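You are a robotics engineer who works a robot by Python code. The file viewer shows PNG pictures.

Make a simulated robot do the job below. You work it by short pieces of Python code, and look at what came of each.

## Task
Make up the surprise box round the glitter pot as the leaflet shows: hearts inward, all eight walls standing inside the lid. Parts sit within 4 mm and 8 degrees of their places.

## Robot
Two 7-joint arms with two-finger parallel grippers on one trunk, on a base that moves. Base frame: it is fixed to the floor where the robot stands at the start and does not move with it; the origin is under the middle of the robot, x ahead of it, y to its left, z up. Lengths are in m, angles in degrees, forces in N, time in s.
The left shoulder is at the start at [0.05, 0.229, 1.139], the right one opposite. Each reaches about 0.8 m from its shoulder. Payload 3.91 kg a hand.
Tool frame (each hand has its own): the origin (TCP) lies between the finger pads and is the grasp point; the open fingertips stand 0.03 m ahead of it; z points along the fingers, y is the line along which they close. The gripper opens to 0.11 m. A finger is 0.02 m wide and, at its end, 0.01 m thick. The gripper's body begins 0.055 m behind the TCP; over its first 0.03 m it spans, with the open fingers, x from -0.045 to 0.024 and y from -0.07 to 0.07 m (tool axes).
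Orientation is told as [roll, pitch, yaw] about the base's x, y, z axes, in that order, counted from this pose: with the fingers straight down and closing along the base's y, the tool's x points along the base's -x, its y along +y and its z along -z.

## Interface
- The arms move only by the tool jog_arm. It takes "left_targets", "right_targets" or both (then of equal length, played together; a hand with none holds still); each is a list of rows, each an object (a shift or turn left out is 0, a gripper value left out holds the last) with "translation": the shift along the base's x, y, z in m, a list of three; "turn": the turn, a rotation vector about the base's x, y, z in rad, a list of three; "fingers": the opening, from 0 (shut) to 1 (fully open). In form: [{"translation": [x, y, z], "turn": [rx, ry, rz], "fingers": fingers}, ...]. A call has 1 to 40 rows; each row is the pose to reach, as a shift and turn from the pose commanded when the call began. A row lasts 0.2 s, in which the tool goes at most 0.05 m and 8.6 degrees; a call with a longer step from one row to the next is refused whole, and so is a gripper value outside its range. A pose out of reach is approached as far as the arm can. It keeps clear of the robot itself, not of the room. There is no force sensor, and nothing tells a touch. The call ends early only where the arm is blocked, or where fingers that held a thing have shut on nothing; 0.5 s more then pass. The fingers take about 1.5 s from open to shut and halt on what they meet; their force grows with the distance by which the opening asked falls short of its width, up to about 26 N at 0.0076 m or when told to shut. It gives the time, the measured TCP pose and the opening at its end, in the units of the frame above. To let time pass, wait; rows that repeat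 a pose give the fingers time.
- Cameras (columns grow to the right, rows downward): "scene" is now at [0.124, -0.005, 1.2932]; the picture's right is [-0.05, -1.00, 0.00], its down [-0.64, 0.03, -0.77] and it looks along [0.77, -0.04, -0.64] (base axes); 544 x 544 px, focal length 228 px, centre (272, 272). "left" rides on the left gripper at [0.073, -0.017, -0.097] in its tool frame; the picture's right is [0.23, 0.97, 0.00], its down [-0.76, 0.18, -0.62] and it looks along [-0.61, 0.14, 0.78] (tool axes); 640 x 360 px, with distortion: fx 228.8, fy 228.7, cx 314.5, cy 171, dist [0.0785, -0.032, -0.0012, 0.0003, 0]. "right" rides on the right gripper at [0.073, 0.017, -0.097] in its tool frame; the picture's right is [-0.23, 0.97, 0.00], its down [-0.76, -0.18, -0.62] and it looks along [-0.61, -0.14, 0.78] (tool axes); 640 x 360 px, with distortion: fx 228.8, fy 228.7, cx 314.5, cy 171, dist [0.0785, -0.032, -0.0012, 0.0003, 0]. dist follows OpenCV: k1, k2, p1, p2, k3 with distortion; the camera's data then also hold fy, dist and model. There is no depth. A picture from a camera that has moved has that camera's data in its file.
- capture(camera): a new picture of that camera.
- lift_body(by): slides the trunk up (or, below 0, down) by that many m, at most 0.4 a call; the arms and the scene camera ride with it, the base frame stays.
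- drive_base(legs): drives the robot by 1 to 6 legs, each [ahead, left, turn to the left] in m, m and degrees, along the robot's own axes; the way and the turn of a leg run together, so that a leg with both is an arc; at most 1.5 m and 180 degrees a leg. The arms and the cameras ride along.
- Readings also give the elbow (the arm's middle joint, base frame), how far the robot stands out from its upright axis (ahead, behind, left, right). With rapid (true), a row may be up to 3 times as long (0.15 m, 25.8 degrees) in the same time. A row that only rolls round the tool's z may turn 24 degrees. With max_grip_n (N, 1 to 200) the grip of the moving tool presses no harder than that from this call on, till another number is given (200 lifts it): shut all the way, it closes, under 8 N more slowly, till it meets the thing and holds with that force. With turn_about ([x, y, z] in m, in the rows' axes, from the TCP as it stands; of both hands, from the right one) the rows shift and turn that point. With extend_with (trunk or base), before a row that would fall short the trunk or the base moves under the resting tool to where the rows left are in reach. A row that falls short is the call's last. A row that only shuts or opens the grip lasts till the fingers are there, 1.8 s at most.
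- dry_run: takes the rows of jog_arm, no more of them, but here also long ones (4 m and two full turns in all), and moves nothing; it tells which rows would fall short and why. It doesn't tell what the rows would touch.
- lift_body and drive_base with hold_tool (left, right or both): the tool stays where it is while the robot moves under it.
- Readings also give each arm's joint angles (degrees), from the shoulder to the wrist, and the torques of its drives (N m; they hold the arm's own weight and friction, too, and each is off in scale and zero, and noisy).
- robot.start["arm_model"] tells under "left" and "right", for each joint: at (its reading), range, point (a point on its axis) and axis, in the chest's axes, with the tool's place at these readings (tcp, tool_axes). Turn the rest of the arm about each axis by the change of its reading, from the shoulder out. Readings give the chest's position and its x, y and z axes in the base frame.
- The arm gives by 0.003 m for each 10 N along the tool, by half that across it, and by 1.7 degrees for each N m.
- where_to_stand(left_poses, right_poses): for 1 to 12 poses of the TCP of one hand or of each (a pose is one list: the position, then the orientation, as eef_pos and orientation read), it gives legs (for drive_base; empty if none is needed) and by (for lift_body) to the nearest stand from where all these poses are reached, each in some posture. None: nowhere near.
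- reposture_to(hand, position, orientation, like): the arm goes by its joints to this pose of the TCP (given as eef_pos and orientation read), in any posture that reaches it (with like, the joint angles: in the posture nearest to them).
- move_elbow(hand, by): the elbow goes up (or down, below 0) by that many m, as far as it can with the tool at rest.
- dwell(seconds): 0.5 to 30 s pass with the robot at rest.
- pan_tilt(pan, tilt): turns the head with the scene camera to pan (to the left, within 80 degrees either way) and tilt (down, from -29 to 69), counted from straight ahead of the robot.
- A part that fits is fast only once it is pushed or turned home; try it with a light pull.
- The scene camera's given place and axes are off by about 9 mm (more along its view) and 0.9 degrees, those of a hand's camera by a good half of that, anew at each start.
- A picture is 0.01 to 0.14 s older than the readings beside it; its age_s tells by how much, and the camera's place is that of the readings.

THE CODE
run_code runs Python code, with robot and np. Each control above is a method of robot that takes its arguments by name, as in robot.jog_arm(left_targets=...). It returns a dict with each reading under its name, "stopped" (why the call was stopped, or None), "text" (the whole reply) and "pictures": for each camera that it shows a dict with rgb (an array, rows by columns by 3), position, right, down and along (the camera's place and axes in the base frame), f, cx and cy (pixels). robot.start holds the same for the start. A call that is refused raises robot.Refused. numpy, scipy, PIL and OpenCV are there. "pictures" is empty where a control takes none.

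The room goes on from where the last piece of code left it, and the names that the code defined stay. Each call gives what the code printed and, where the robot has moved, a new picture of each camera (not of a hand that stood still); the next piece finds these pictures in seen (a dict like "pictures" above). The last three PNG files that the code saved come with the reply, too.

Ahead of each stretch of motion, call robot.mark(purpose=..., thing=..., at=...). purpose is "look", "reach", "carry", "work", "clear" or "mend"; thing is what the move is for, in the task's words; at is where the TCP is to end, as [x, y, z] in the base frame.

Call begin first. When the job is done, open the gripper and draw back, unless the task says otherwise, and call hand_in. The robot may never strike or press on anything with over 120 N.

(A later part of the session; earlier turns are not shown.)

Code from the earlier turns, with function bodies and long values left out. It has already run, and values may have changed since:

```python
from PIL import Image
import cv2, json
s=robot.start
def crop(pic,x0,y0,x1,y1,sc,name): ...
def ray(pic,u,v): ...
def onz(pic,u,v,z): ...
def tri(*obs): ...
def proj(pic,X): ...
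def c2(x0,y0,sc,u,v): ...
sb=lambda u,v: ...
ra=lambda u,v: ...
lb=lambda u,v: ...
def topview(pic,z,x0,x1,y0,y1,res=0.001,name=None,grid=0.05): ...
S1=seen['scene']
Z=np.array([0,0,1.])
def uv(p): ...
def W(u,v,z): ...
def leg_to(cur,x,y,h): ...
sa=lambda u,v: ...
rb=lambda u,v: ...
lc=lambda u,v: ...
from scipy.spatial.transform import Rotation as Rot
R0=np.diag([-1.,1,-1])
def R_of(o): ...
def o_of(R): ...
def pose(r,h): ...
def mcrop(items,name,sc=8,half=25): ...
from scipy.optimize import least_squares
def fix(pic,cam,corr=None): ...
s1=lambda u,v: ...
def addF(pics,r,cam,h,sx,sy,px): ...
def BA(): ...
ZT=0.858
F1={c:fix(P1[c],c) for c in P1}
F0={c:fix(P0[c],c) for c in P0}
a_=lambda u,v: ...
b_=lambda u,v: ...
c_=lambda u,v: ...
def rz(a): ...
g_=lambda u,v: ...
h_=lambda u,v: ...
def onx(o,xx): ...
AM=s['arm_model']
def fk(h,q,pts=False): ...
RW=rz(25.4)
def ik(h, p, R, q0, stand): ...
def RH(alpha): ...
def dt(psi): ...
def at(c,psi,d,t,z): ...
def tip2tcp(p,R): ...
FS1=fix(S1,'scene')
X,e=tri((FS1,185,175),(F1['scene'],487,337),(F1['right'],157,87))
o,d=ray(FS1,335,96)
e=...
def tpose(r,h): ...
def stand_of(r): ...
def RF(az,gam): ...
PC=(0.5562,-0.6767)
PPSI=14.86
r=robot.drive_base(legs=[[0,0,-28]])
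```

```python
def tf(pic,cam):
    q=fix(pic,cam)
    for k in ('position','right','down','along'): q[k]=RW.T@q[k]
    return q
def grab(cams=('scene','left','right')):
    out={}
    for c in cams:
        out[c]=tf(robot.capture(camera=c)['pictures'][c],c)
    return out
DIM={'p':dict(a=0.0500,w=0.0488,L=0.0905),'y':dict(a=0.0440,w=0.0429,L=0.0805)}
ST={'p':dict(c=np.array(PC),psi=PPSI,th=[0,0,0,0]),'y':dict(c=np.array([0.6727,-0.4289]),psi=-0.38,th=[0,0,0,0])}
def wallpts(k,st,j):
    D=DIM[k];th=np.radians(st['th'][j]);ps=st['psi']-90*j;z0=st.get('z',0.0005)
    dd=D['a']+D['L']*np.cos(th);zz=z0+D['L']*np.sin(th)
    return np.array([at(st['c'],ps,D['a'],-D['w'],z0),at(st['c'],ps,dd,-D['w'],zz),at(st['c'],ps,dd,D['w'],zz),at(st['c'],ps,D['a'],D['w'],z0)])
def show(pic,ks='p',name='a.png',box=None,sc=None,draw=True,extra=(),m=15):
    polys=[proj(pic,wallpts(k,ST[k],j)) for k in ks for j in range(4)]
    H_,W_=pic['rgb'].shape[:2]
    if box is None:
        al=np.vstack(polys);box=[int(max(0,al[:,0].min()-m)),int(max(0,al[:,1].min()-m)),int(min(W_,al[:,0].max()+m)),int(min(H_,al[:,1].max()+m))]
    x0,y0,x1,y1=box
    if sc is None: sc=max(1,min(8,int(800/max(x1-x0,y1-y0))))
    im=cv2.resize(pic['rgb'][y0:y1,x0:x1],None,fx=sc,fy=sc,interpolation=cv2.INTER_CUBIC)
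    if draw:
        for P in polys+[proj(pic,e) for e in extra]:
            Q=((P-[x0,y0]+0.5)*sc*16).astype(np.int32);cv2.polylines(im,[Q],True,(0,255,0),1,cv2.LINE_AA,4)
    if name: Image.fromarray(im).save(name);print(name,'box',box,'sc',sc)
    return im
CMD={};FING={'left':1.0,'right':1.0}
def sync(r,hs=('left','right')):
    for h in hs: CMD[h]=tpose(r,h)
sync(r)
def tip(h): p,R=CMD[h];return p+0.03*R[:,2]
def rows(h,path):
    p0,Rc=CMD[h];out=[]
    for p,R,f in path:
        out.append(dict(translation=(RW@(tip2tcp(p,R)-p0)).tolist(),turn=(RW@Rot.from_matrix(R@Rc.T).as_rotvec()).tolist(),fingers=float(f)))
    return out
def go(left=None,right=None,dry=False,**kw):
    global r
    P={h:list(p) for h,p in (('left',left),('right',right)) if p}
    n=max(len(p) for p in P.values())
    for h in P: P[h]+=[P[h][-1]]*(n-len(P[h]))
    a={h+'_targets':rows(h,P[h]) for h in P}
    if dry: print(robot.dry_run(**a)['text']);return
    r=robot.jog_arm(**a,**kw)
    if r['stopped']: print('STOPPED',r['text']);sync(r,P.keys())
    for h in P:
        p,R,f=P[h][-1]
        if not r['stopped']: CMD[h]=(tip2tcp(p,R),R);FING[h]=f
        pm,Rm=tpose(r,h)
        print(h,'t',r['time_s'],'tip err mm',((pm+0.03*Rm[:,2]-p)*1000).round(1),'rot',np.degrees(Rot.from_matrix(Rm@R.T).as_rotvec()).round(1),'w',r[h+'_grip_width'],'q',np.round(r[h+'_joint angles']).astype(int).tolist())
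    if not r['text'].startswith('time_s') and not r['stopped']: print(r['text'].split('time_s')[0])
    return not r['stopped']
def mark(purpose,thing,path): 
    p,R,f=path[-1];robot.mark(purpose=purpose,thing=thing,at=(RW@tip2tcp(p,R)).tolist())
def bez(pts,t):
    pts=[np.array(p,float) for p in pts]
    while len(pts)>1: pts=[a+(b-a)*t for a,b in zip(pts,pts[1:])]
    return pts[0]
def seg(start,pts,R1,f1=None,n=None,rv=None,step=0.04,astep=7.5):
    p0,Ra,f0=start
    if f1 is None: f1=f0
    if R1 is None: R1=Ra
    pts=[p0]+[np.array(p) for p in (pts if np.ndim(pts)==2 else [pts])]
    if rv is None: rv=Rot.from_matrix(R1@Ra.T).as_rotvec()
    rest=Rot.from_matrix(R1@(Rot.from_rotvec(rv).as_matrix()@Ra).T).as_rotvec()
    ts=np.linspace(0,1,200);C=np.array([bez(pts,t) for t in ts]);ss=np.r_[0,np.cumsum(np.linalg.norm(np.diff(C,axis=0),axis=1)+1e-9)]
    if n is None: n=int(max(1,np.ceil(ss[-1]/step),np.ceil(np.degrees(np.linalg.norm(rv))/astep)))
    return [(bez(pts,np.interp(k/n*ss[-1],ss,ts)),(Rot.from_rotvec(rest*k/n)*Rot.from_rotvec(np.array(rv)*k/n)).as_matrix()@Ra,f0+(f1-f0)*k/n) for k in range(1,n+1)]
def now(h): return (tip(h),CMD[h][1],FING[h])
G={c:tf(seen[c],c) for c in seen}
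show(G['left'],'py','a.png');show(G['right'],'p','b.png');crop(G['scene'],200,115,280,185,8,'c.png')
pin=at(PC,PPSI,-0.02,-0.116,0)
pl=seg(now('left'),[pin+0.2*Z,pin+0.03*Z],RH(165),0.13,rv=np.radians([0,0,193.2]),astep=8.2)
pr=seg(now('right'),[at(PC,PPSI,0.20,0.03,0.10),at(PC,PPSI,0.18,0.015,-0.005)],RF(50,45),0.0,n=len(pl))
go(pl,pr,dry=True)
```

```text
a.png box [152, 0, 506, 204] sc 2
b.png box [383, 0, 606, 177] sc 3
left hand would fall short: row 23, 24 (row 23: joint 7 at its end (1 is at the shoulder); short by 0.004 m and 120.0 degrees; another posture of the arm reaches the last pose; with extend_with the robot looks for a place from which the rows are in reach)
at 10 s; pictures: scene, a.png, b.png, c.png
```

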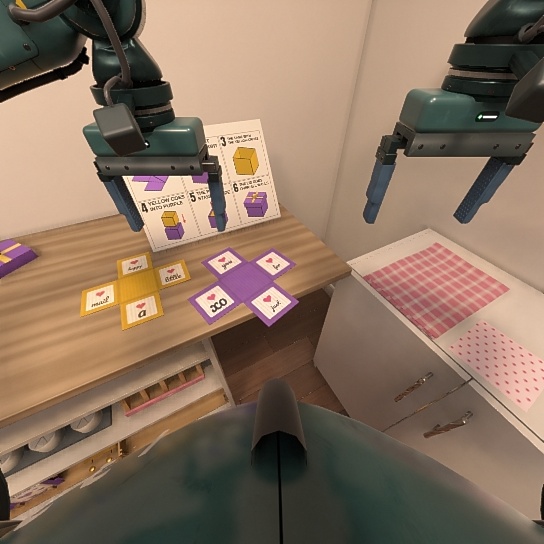

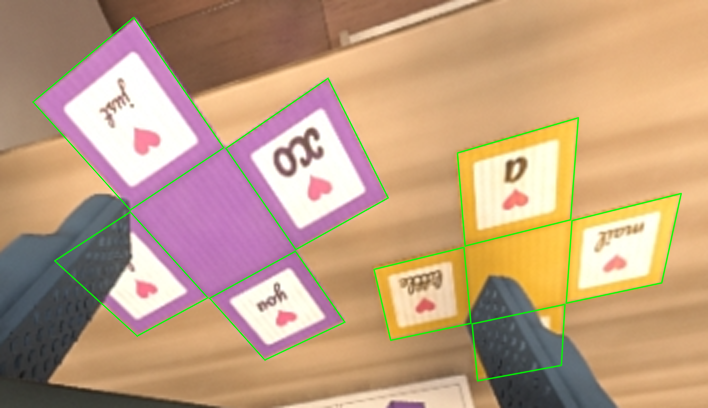

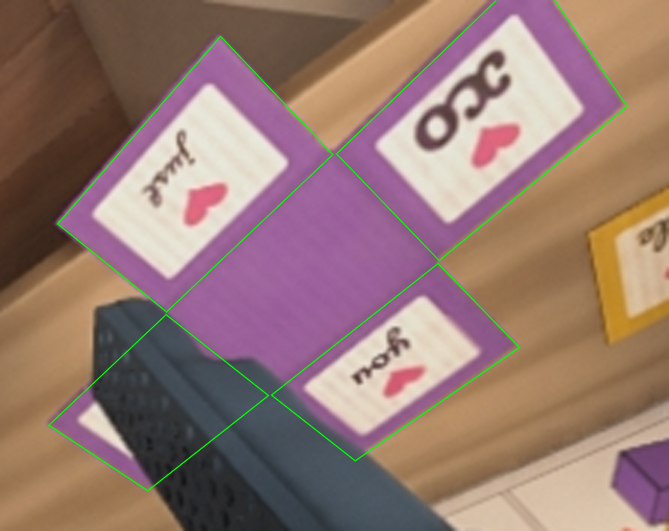

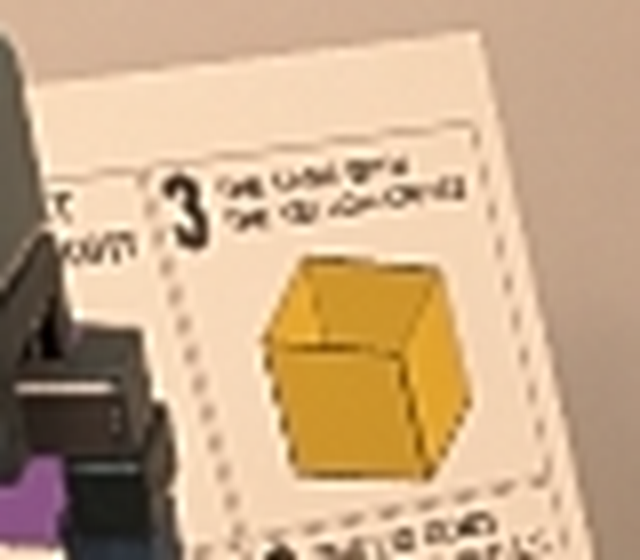

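```python
pl=seg(now('left'),[pin+0.2*Z,pin+0.04*Z],RH(146),0.13,rv=np.radians([0,0,174.2]),astep=8.0)
pr=seg(now('right'),[at(PC,PPSI,0.20,0.03,0.10),at(PC,PPSI,0.175,0.015,0.0)],RF(50,45),0.0,n=len(pl))
a={'left_targets':rows('left',pl),'right_targets':rows('right',pr)}
t=robot.dry_run(**a)['text'];print(t)
if 'short' not in t:
    mark('reach','purple cross',pl)
    go(pl,pr);print(r['text'])
    G=grab();show(G['left'],'p','a.png');show(G['right'],'p','b.png')
```

```text
every row is in reach
left t 15.0 tip err mm [1.2 0.1 0.7] rot [ 0.2 -0.2  0.2] w 0.0139 q [104, 40, -112, 105, -82, 75, 56]
right t 15.0 tip err mm [-0.1 -2.6 -1.3] rot [0.  0.  0.1] w 0.0 q [68, 56, -89, 120, -95, 38, -111]
time_s: 15.0
left_eef_pos: [0.734, -0.2708, 0.9287]
left_orientation: [-0.3, 0.0, 171.6]
left_grip_width: 0.0139
left_joint angles: [104.3, 40.0, -112.0, 104.8, -82.5, 75.3, 56.3]
left_joint torques: [13.41, -1.62, 4.99, -0.51, -0.02, -0.03, 0.0]
left_elbow: [0.5918, -0.0176, 1.1955]
right_eef_pos: [0.6646, -0.5202, 0.8779]
right_orientation: [45.0, 0.0, -14.5]
right_grip_width: 0.0
right_joint angles: [67.5, 56.4, -89.2, 120.2, -94.9, 37.7, -111.4]
right_joint torques: [6.85, 2.58, 4.79, 1.78, 0.19, -1.09, 0.0]
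right_elbow: [0.4783, -0.9016, 1.0664]
left joints allow a turn about the tool's z of: [220.0, -120.0]
right joints allow a turn about the tool's z of: [280.0, -60.0]
trunk travel left (down, up): [-0.359, 0.144]
robot x, y, heading: [0.2785, -0.4174, -3.0]
stands out: [0.55, 0.295, 0.483, 0.536]
chest position: [0.2768, -0.4163, 1.1389]
chest axes: [[0.9987, -0.0508, 0.0], [0.0508, 0.9987, -0.0001], [0.0, 0.0001, 1.0]]
head pan, tilt: [0.0, 45.0]
a.png box [0, 0, 600, 360] sc 1
b.png box [330, 0, 504, 264] sc 3
at 15 s; pictures: scene, right, left, a.png, b.png
```

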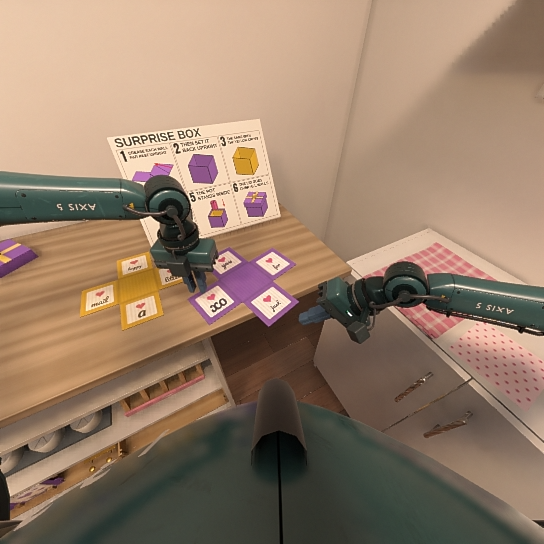

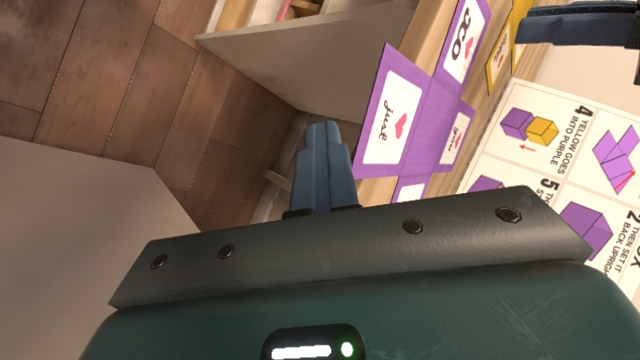

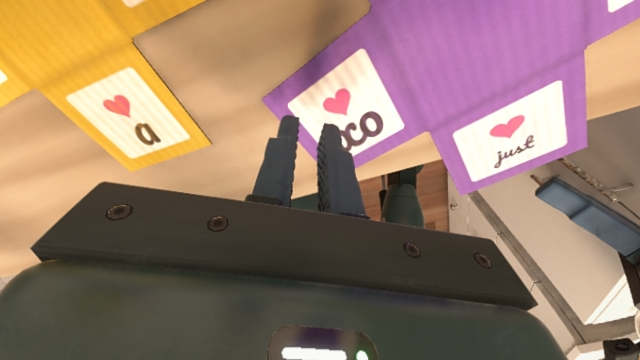

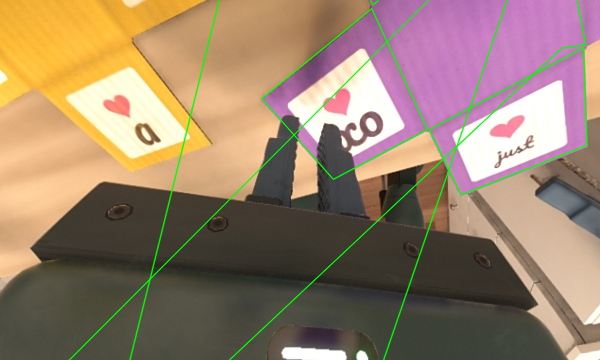

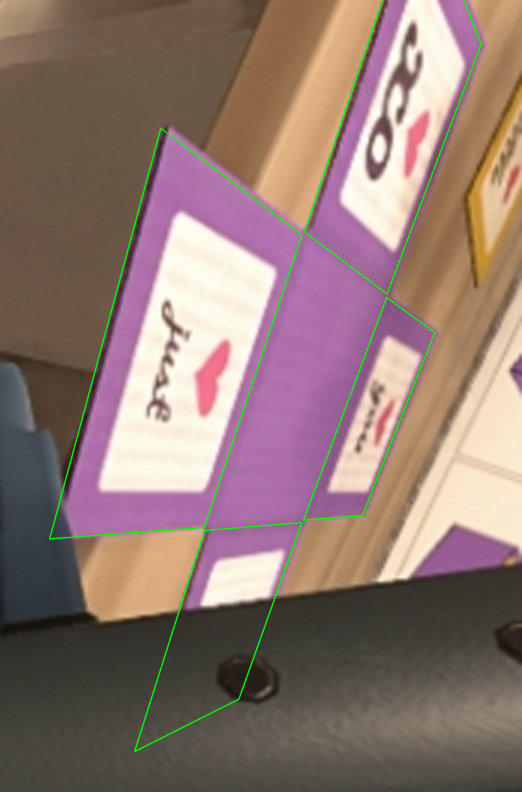

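```python
ZT=0.8585
def fingerpts(w=0.0):
    P=[]
    for sgn in (-1,1):
        for b in np.r_[np.linspace(0,0.025,14),np.linspace(0.026,0.072,24)]:
            th=0.009 if b<0.0255 else 0.0125+(b-0.026)*0.08
            for xx in (-0.0095,0.0095):
                for yy in (0,th): P.append([xx,sgn*(w/2+yy),-b])
    return np.array(P)
FP=fingerpts()
def pushed(k,c,psi,p,R,back=False):
    D,T=dt(psi);X=p+FP@R.T-at(c,psi,DIM[k]['a'],0,0.0005)
    d=X@D;t=X@T;z=X[:,2];rr=np.hypot(d,z);m=(rr<DIM[k]['L'])&(abs(t)<DIM[k]['w'])
    if not m.any(): return None
    a=np.degrees(np.arctan2(z,d))[m];e=np.degrees(0.0006/rr[m])
    return (a-e).min() if back else (a+e).max()
def arcpt(k,c,psi,ang,rad,t=0):
    return at(c,psi,DIM[k]['a']+rad*np.cos(np.radians(ang)),t,0.0005+rad*np.sin(np.radians(ang)))
def forpush(k,c,psi,th,rad,R,t=0,back=False):
    a=th
    for i in range(6): a+=th-pushed(k,c,psi,arcpt(k,c,psi,a,rad,t),R,back)
    return arcpt(k,c,psi,a,rad,t)
RFo=RF(50,45)
pl=seg(now('left'),pin+0.008*Z,RH(165),n=3);pl+=seg(pl[-1],pin-0.001*Z,None,n=2)
pr=[(at(PC,PPSI,d,t,z),RFo,0) for d,t,z in [(0.166,0.012,-0.008),(0.157,0.009,-0.016),(0.148,0.006,-0.023),(0.140,0.003,-0.028),(0.133,0,-0.031)]]
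print([pushed('p',PC,PPSI,p,R) for p,R,f in pr],[(p+FP@R.T)[:,0].max().round(3) for p,R,f in pr])
mark('reach','purple cross',pl)
go(pl,pr);print(r['left_joint torques'])
def show(pic,ks='p',name='a.png',box=None,sc=None,draw=True,extra=(),m=15):
    H_,W_=pic['rgb'].shape[:2];segs=[]
    for P in [wallpts(k,ST[k],j) for k in ks for j in range(4)]+list(extra):
        for a,b in zip(P,np.roll(P,-1,0)):
            X=a+(b-a)*np.linspace(0,1,12)[:,None];rel=X-pic['position']
            X=X[rel@pic['along']/np.linalg.norm(rel,axis=1)>0.52]
            if len(X)>1: segs.append(proj(pic,X))
    if box is None:
        al=np.vstack(segs) if segs else np.array([[0,0],[W_,H_]]);box=[int(np.clip(al[:,0].min()-m,0,W_-30)),int(np.clip(al[:,1].min()-m,0,H_-30)),int(np.clip(al[:,0].max()+m,30,W_)),int(np.clip(al[:,1].max()+m,30,H_))]
    x0,y0,x1,y1=box
    if sc is None: sc=max(2,min(8,int(800/max(x1-x0,y1-y0))))
    im=cv2.resize(pic['rgb'][y0:y1,x0:x1],None,fx=sc,fy=sc,interpolation=cv2.INTER_CUBIC)
    if draw:
        for P in segs:
            for q in ((P-[x0,y0]+0.5)*sc*16).astype(np.int32): cv2.circle(im,tuple(int(t) for t in q),14,(0,255,0),-1,cv2.LINE_AA,4)
    if name: Image.fromarray(im).save(name);print(name,'box',box,'sc',sc)
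    return im
G=grab();show(G['left'],'p','a.png');show(G['right'],'p','b.png',box=[280,0,600,220])
```

```text
[None, None, np.float64(-9.731567005737281), np.float64(-5.939632044532682), np.float64(1.5556795504586174)] [np.float64(0.41), np.float64(0.418), np.float64(0.426), np.float64(0.433), np.float64(0.439)]
left t 16.4 tip err mm [ 1.3 -0.1  4. ] rot [ 0.2 -0.1 -0.3] w 0.0136 q [100, 39, -114, 104, -86, 71, 76]
right t 16.4 tip err mm [-0.2 -4.  -0.7] rot [-0.3 -0.2  0.1] w 0.0 q [65, 47, -90, 112, -100, 36, -108]
[10.12, -1.46, 3.05, -0.07, -0.09, -0.46, 0.04]
a.png box [234, 0, 640, 268] sc 2
b.png box [280, 0, 600, 220] sc 2
at 16 s; pictures: scene, right, left, a.png, b.png
```

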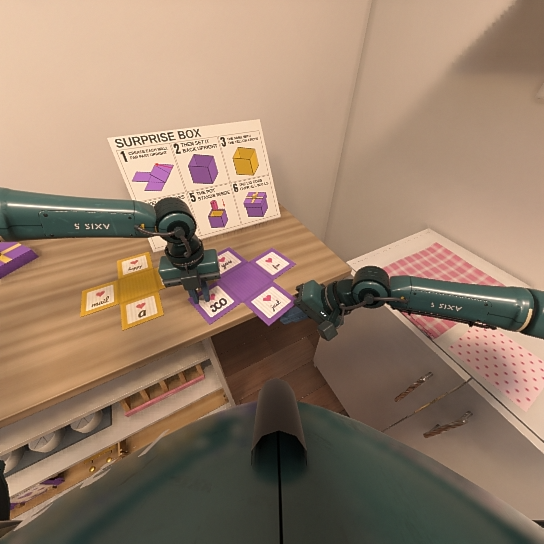

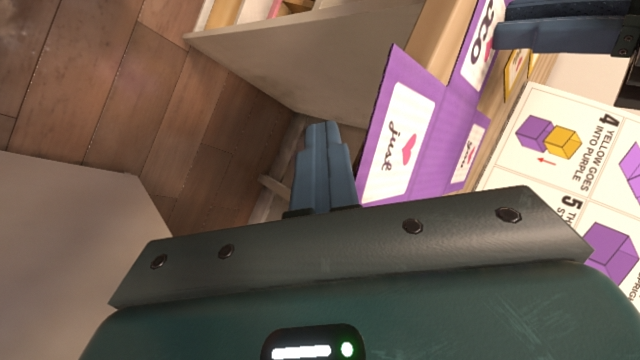

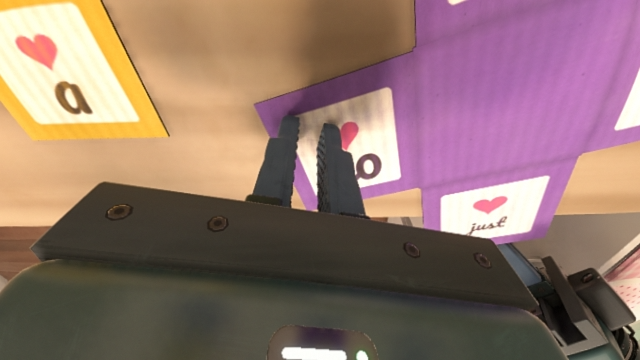

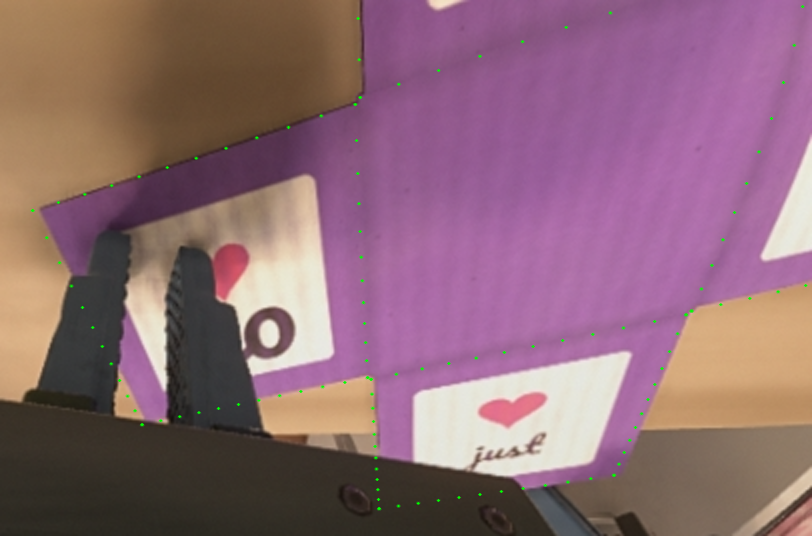

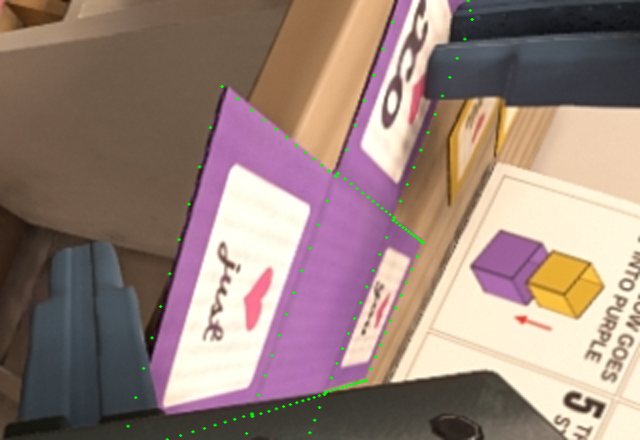

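```python
ZT=0.8595
def resync(h,k=1.0,axes=(1,1,1)):
    p,R=CMD[h];pm,Rm=tpose(r,h);CMD[h]=(p+k*(pm-p)*np.array(axes),R)
resync('right')
pr=[(at(PC,PPSI,0.130,0,-0.012),RFo,0)]
for th,rad in [(25,0.074),(42,0.068),(60,0.064),(78,0.062),(95,0.062),(110,0.062),(123,0.062),(132,0.062),(135,0.062)]:
    pr.append((forpush('p',PC,PPSI,th,rad,RFo,0.003),RFo,0))
print([(p-at(PC,PPSI,0,0,0)).round(3).tolist() for p,R,f in pr],[round(pushed('p',PC,PPSI,p,R)) for p,R,f in pr])
mark('work','first purple wall',pr)
go(None,pr)
ST['p']['th'][0]=135
G=grab();show(G['left'],'p','a.png');show(G['right'],'p','b.png');show(G['scene'],'p','c.png');
```

```text
[[-0.126, -0.033, -0.012], [-0.119, -0.035, 0.003], [-0.107, -0.032, 0.029], [-0.089, -0.027, 0.048], [-0.071, -0.022, 0.057], [-0.053, -0.017, 0.062], [-0.035, -0.012, 0.061], [-0.02, -0.008, 0.056], [-0.011, -0.006, 0.05], [-0.009, -0.005, 0.048]] [15, 25, 42, 60, 78, 95, 110, 123, 132, 135]
right t 18.6 tip err mm [0.4 1.  2.1] rot [-0.1 -0.2 -0. ] w 0.0 q [76, 27, -84, 92, -89, 46, -110]
a.png box [236, 0, 640, 227] sc 2
b.png box [192, 0, 403, 305] sc 2
c.png box [171, 231, 310, 339] sc 5
at 19 s; pictures: scene, right, a.png, b.png, c.png
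```

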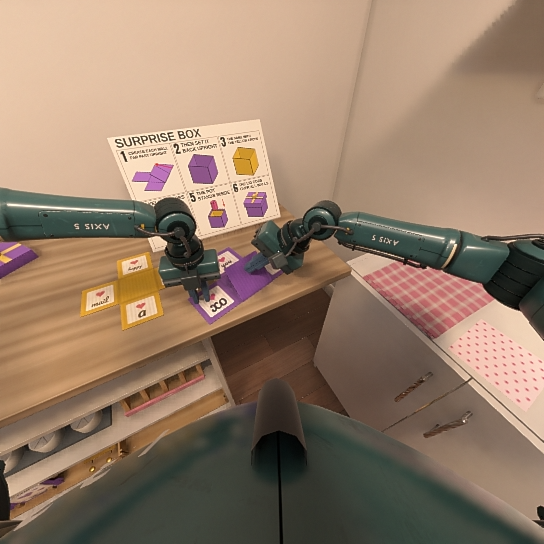

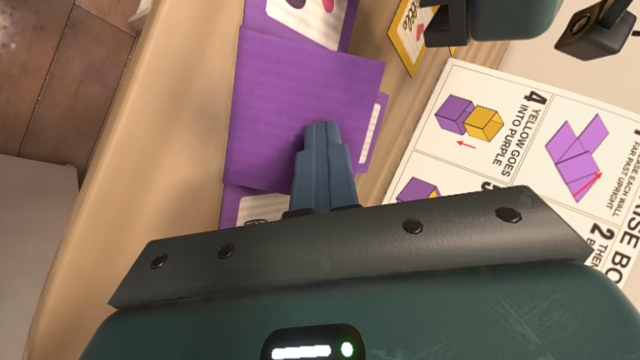

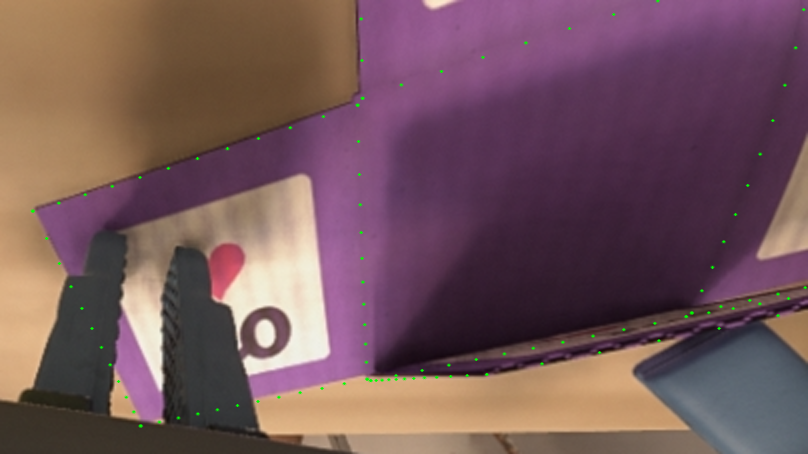

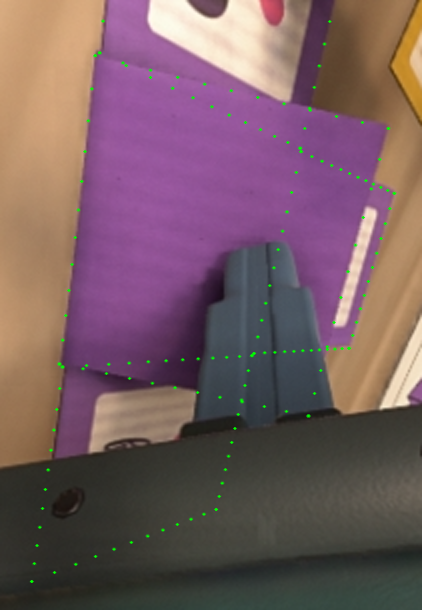

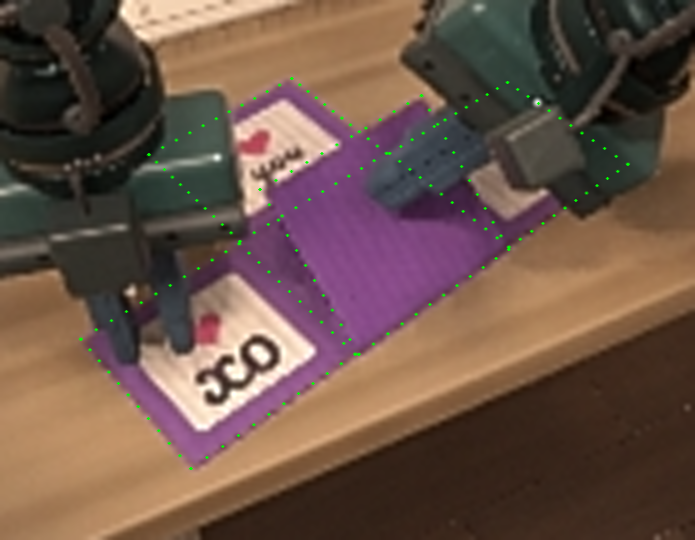

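```python
Gdeep=G
pr=[(at(PC,PPSI,d,t,z),RFo,0) for d,t,z in [(0.02,0.003,0.057),(0.04,0.003,0.066),(0.065,0.005,0.075),(0.095,0.008,0.085)]]
mark('clear','first purple wall',pr)
go(None,pr)
ST['p']['th'][0]=90
G=grab();show(G['left'],'p','a.png');show(G['right'],'p','b.png');show(G['scene'],'p','c.png');
```

```text
right t 20.4 tip err mm [-1.7  1.6  0. ] rot [-0.2 -0.1  0.1] w 0.0 q [78, 42, -82, 112, -89, 48, -104]
a.png box [236, 0, 640, 345] sc 2
b.png box [259, 0, 411, 250] sc 3
c.png box [171, 231, 311, 339] sc 5
at 20 s; pictures: scene, right, a.png, b.png, c.png
```

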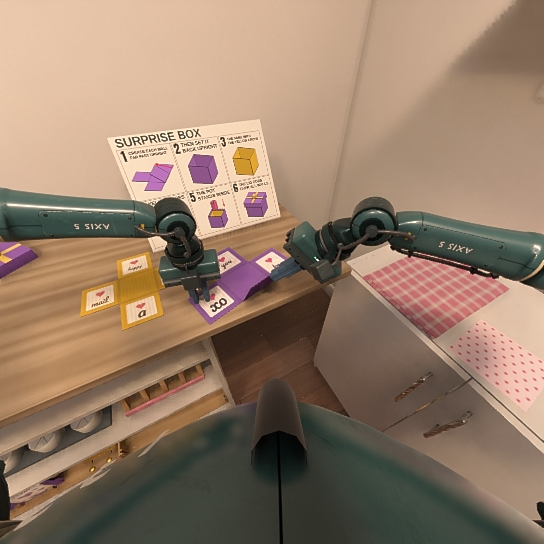

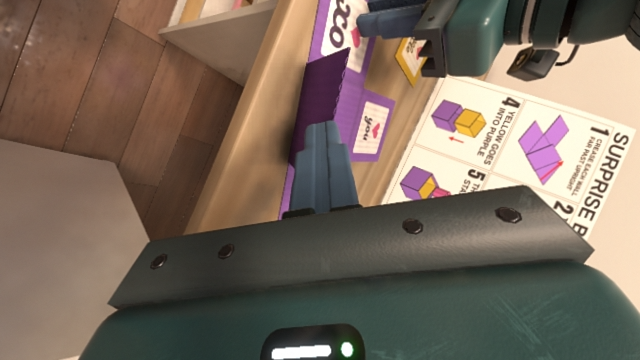

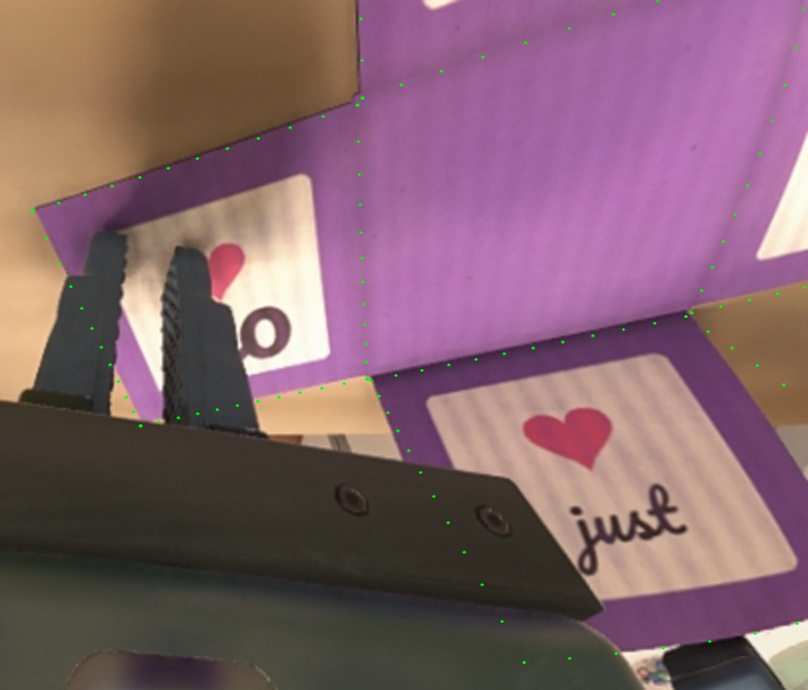

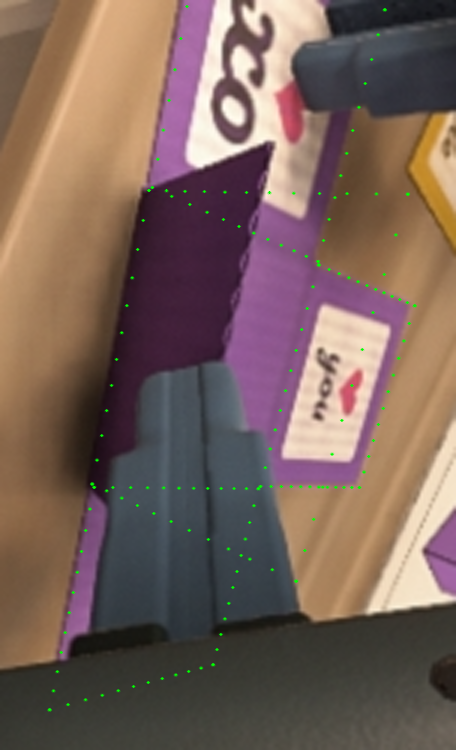

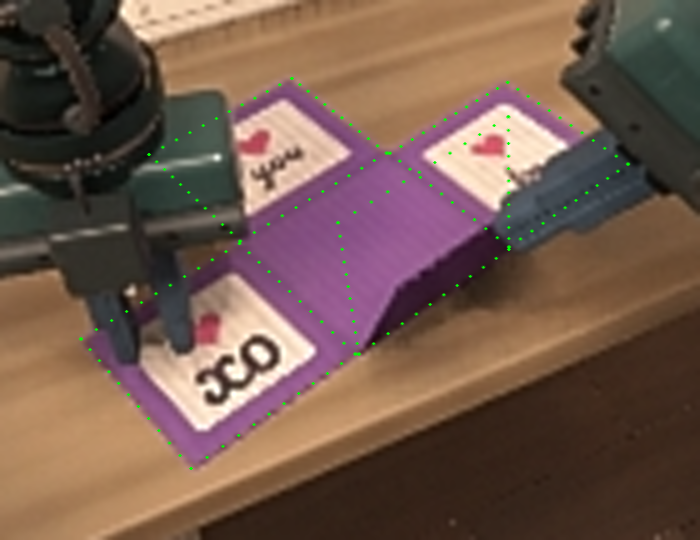

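```python
import copy
def fitst(k,obs,free,st=None,verbose=True):
    # obs: (pic,(u,v),wall,corner) corner 0..3, or a pair (a,b) for a point on that edge; free: list of 'c','psi',0..3,'z'
    st=copy.deepcopy(st or ST[k])
    def put(x):
        s_=copy.deepcopy(st);i=0
        for f in free:
            if f=='c': s_['c']=st['c']+x[i:i+2]*0.001;i+=2
            elif f=='psi': s_['psi']+=x[i];i+=1
            elif f=='z': s_['z']=st.get('z',0.0005)+x[i]*0.001;i+=1
            else: s_['th'][f]+=x[i];i+=1
        return s_
    def res(x):
        s_=put(x);o=[]
        for pic,px,j,c in obs:
            P=wallpts(k,s_,j)
            if isinstance(c,tuple):
                oo,d=ray(pic,*px);n=np.cross(P[c[0]]-oo,P[c[1]]-oo);o.append(pic['f']*(n@d)/np.linalg.norm(n))
            else: o+=list(proj(pic,P[c])[0]-px)
        return np.r_[o,x*0.003]
    so=least_squares(res,np.zeros(len(free)+('c' in free)));s_=put(so.x)
    if verbose: print('c',s_['c'],'psi %.1f'%s_['psi'],'th',np.round(s_['th'],1),'z',s_.get('z'),'res',so.fun[:-len(so.x)].round(1))
    return s_
fitst('p',[(G['right'],c2(259,0,3,273,142),0,1)],[0])
fitst('p',[(G['scene'],c2(171,231,5,398,284),0,1)],[0])
fitst('p',[(G['left'],c2(236,0,2,790,624),0,(1,2))],[0])
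fitst('p',[(Gdeep['right'],c2(192,0,2,386,124),0,1)],[0])
def mtip(h): p,R=tpose(r,h);return p+0.03*R[:,2],R
print(pushed('p',PC,PPSI,*mtip('right')))
show(G['right'],'p','a.png',box=[280,30,400,170],draw=False);show(G['left'],'p','b.png',box=[520,260,640,360],draw=False);
```

```text
c [ 0.5562 -0.6767] psi 14.9 th [64.1  0.   0.   0. ] z None res [ 1.2 -3.2]
c [ 0.5562 -0.6767] psi 14.9 th [65.3  0.   0.   0. ] z None res [-0.3  0.3]
c [ 0.5562 -0.6767] psi 14.9 th [90.4  0.   0.   0. ] z None res [-0.]
c [ 0.5562 -0.6767] psi 14.9 th [134.6   0.    0.    0. ] z None res [1.3 1.7]
None
a.png box [280, 30, 400, 170] sc 5
b.png box [520, 260, 640, 360] sc 6
at 20 s; pictures: a.png, b.png
```

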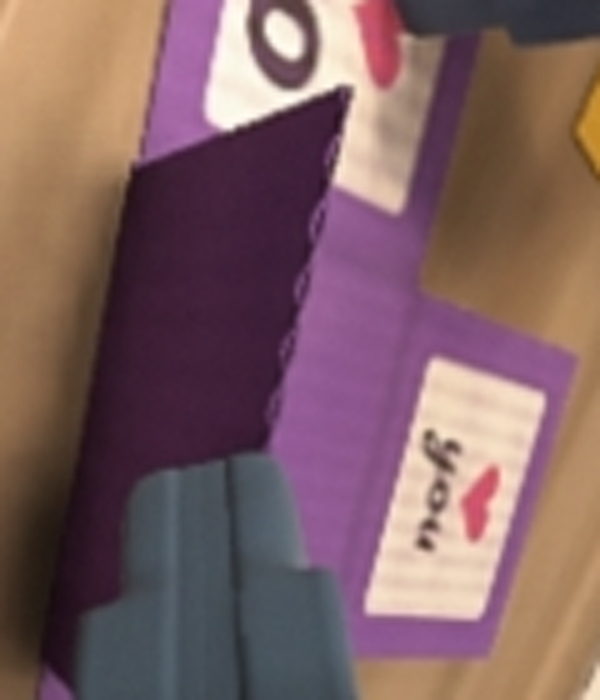

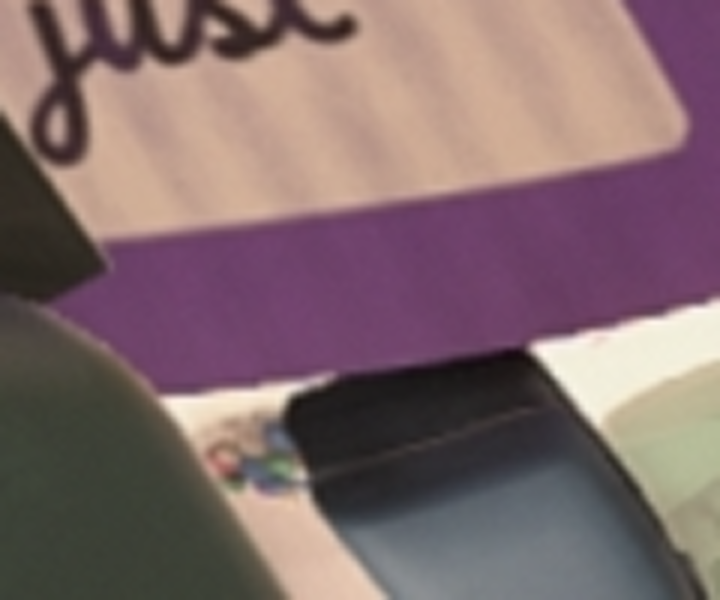

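```python
resync('right')
pr=[(at(PC,PPSI,d,t,z),RFo,0) for d,t,z in [(0.108,0.006,0.070),(0.108,0.004,0.050)]]
print([pushed('p',PC,PPSI,p,R) for p,R,f in pr])
mark('reach','first purple wall',pr)
go(None,pr)
ST['p']['th'][0]=65
G=grab();show(G['right'],'p','b.png');show(G['scene'],'p','c.png');
```

```text
[np.float64(58.426392578703926), np.float64(50.291906424463825)]
right t 21.2 tip err mm [ 1.3 -1.3  0.4] rot [-0.1 -0.2  0.2] w 0.0 q [74, 44, -84, 113, -93, 45, -104]
b.png box [283, 0, 434, 267] sc 2
c.png box [171, 231, 310, 339] sc 5
at 21 s; pictures: scene, right, b.png, c.png
```

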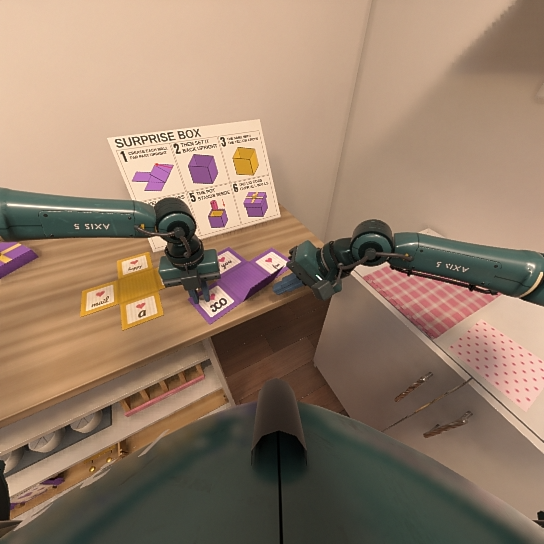

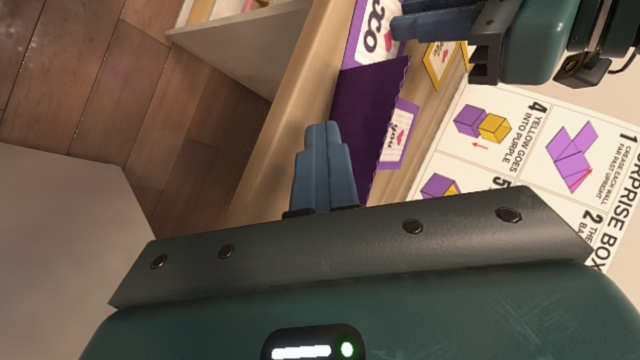

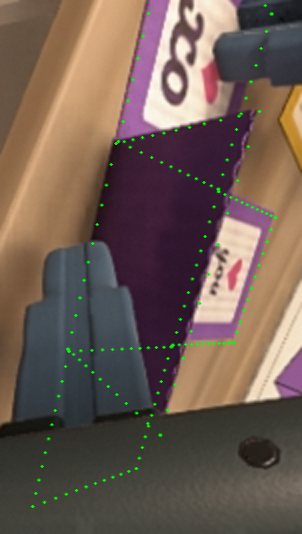

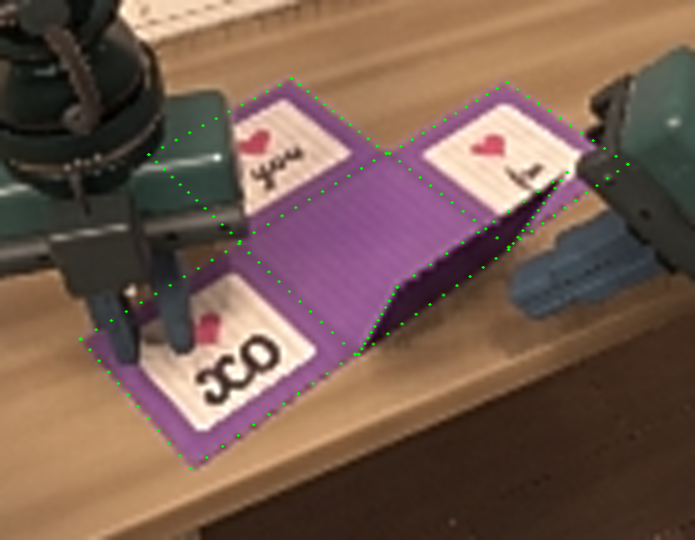

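```python
pr=[(forpush('p',PC,PPSI,th,0.062,RFo,0.003),RFo,0) for th in (72,100,125,145,157,163)]
print([(p-at(PC,PPSI,0,0,0)).round(3).tolist() for p,R,f in pr])
mark('work','first purple wall',pr)
go(None,pr);print(pushed('p',PC,PPSI,*mtip('right')))
ST['p']['th'][0]=162
Gdeep=grab();show(Gdeep['left'],'p','a.png');
pr=[(forpush('p',PC,PPSI,th,0.064,RFo,0.003),RFo,0) for th in (145,122,100,82)]+[(at(PC,PPSI,0.10,0.005,0.066),RFo,0)]
mark('work','first purple wall',pr)
go(None,pr)
ST['p']['th'][0]=90
G=grab();show(G['right'],'p','b.png',sc=3);show(G['scene'],'p','c.png');
```

```text
[[-0.077, -0.024, 0.054], [-0.047, -0.016, 0.062], [-0.018, -0.008, 0.054], [-0.002, -0.004, 0.041], [0.005, -0.002, 0.031], [0.007, -0.001, 0.025]]
right t 22.7 tip err mm [1.8 0.2 0.3] rot [-0.1 -0.2  0.2] w 0.0 q [74, 23, -84, 85, -88, 45, -114]
163.21281024564783
a.png box [236, 0, 640, 227] sc 2
right t 24.2 tip err mm [ 2.9 -0.3  0.7] rot [-0.2 -0.2  0.1] w 0.0 q [75, 43, -83, 112, -91, 47, -104]
b.png box [270, 0, 435, 259] sc 3
c.png box [171, 231, 311, 339] sc 5
at 24 s; pictures: scene, right, a.png, b.png, c.png
```

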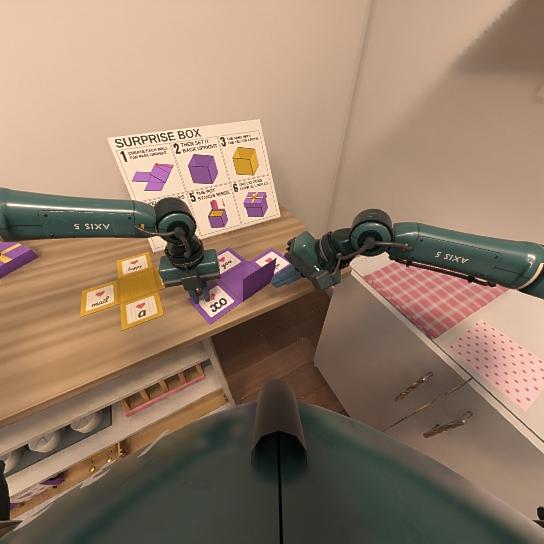

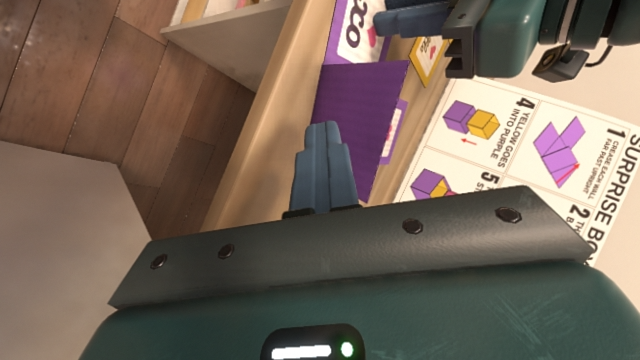

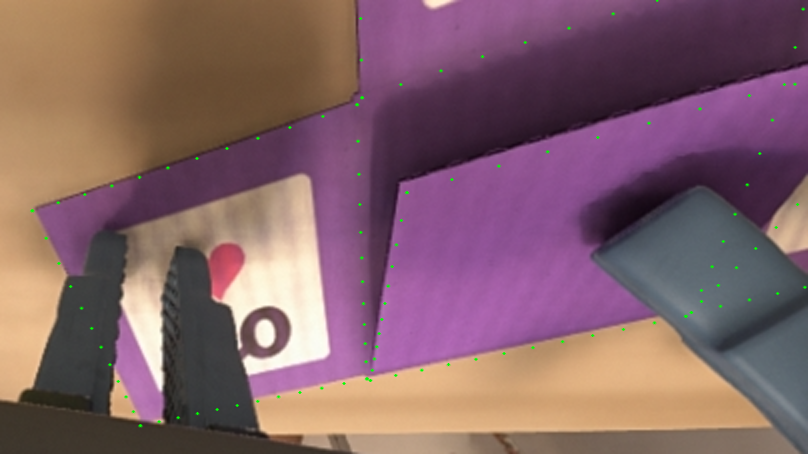

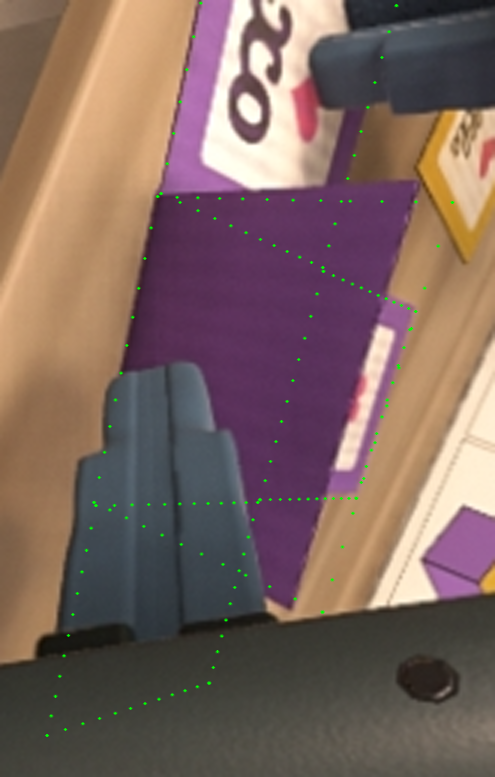

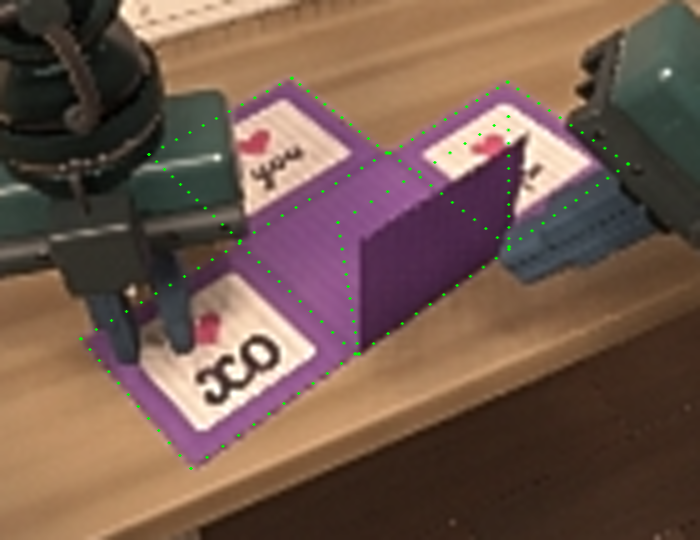

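```python
fitst('p',[(G['right'],c2(270,0,3,418,180),0,1),(G['right'],c2(270,0,3,292,611),0,2)],[0])
fitst('p',[(G['scene'],c2(171,231,5,359,238),0,1),(G['scene'],c2(171,231,5,528,130),0,2)],[0])
fitst('p',[(Gdeep['left'],c2(236,0,2,399,180),0,1)],[0],dict(ST['p'],th=[162,0,0,0]))
ST['p']['th'][0]=163
show(Gdeep['right'],'p','a.png',sc=4,box=[190,0,420,220]);show(Gdeep['left'],'p','b.png',box=[390,70,510,210],draw=False);
crop(G['right'],400,0,640,260,4,'c.png')
```

```text
c [ 0.5562 -0.6767] psi 14.9 th [81.1  0.   0.   0. ] z None res [ 0.9  0.6 -1.1  1.9]
c [ 0.5562 -0.6767] psi 14.9 th [81.9  0.   0.   0. ] z None res [-0.5  0.4 -0.1  0.2]
c [ 0.5562 -0.6767] psi 14.9 th [164.8   0.    0.    0. ] z None res [-0.1  0. ]
a.png box [190, 0, 420, 220] sc 4
b.png box [390, 70, 510, 210] sc 5
at 24 s; pictures: a.png, b.png, c.png
```

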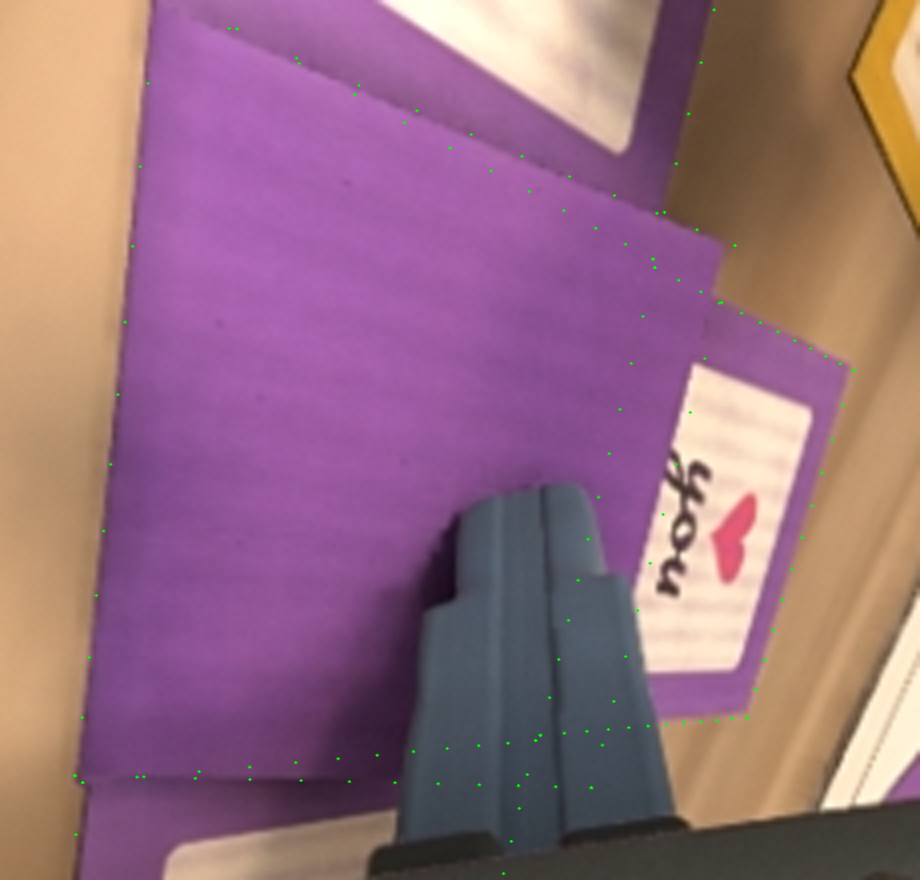

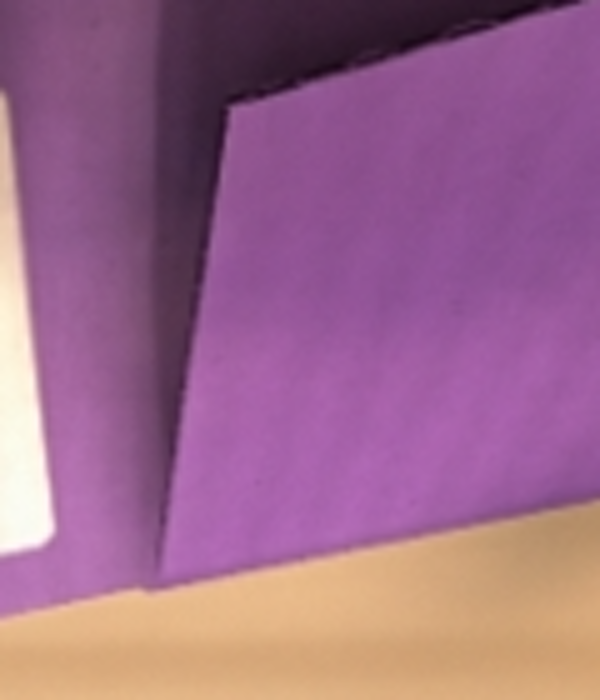

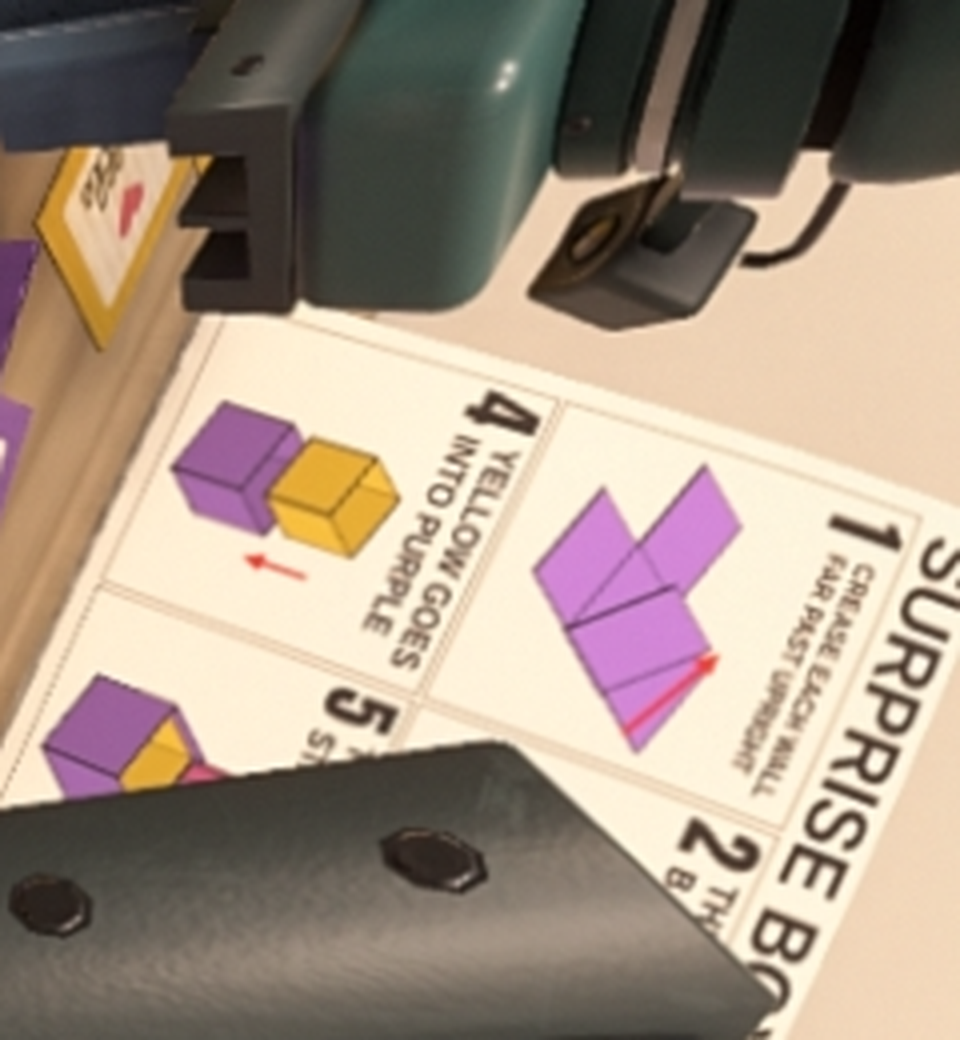

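```python
print(r['right_joint torques'])
resync('right',0.7)
pr=[(forpush('p',PC,PPSI,th,0.062,RFo,0.003),RFo,0) for th in (88,115,140,157,166,170)]
mark('work','first purple wall',pr)
go(None,pr);print(pushed('p',PC,PPSI,*mtip('right')),r['right_joint torques'])
ST['p']['th'][0]=171
Gdeep=grab(('left','right'));show(Gdeep['left'],'p','a.png',box=[390,0,640,210],sc=4);show(Gdeep['right'],'p','b.png',sc=4,box=[190,0,420,220]);
```

```text
[8.37, 0.04, 4.9, 0.45, 0.14, -0.9, -0.01]
right t 25.7 tip err mm [-0.8  0.9  3. ] rot [-0.  -0.4  0.2] w 0.0 q [73, 23, -85, 85, -88, 45, -114]
167.16777114955053 [8.05, -0.82, 3.12, 0.14, -0.22, -0.84, 0.1]
a.png box [390, 0, 640, 210] sc 4
b.png box [190, 0, 420, 220] sc 4
at 26 s; pictures: scene, right, a.png, b.png
```

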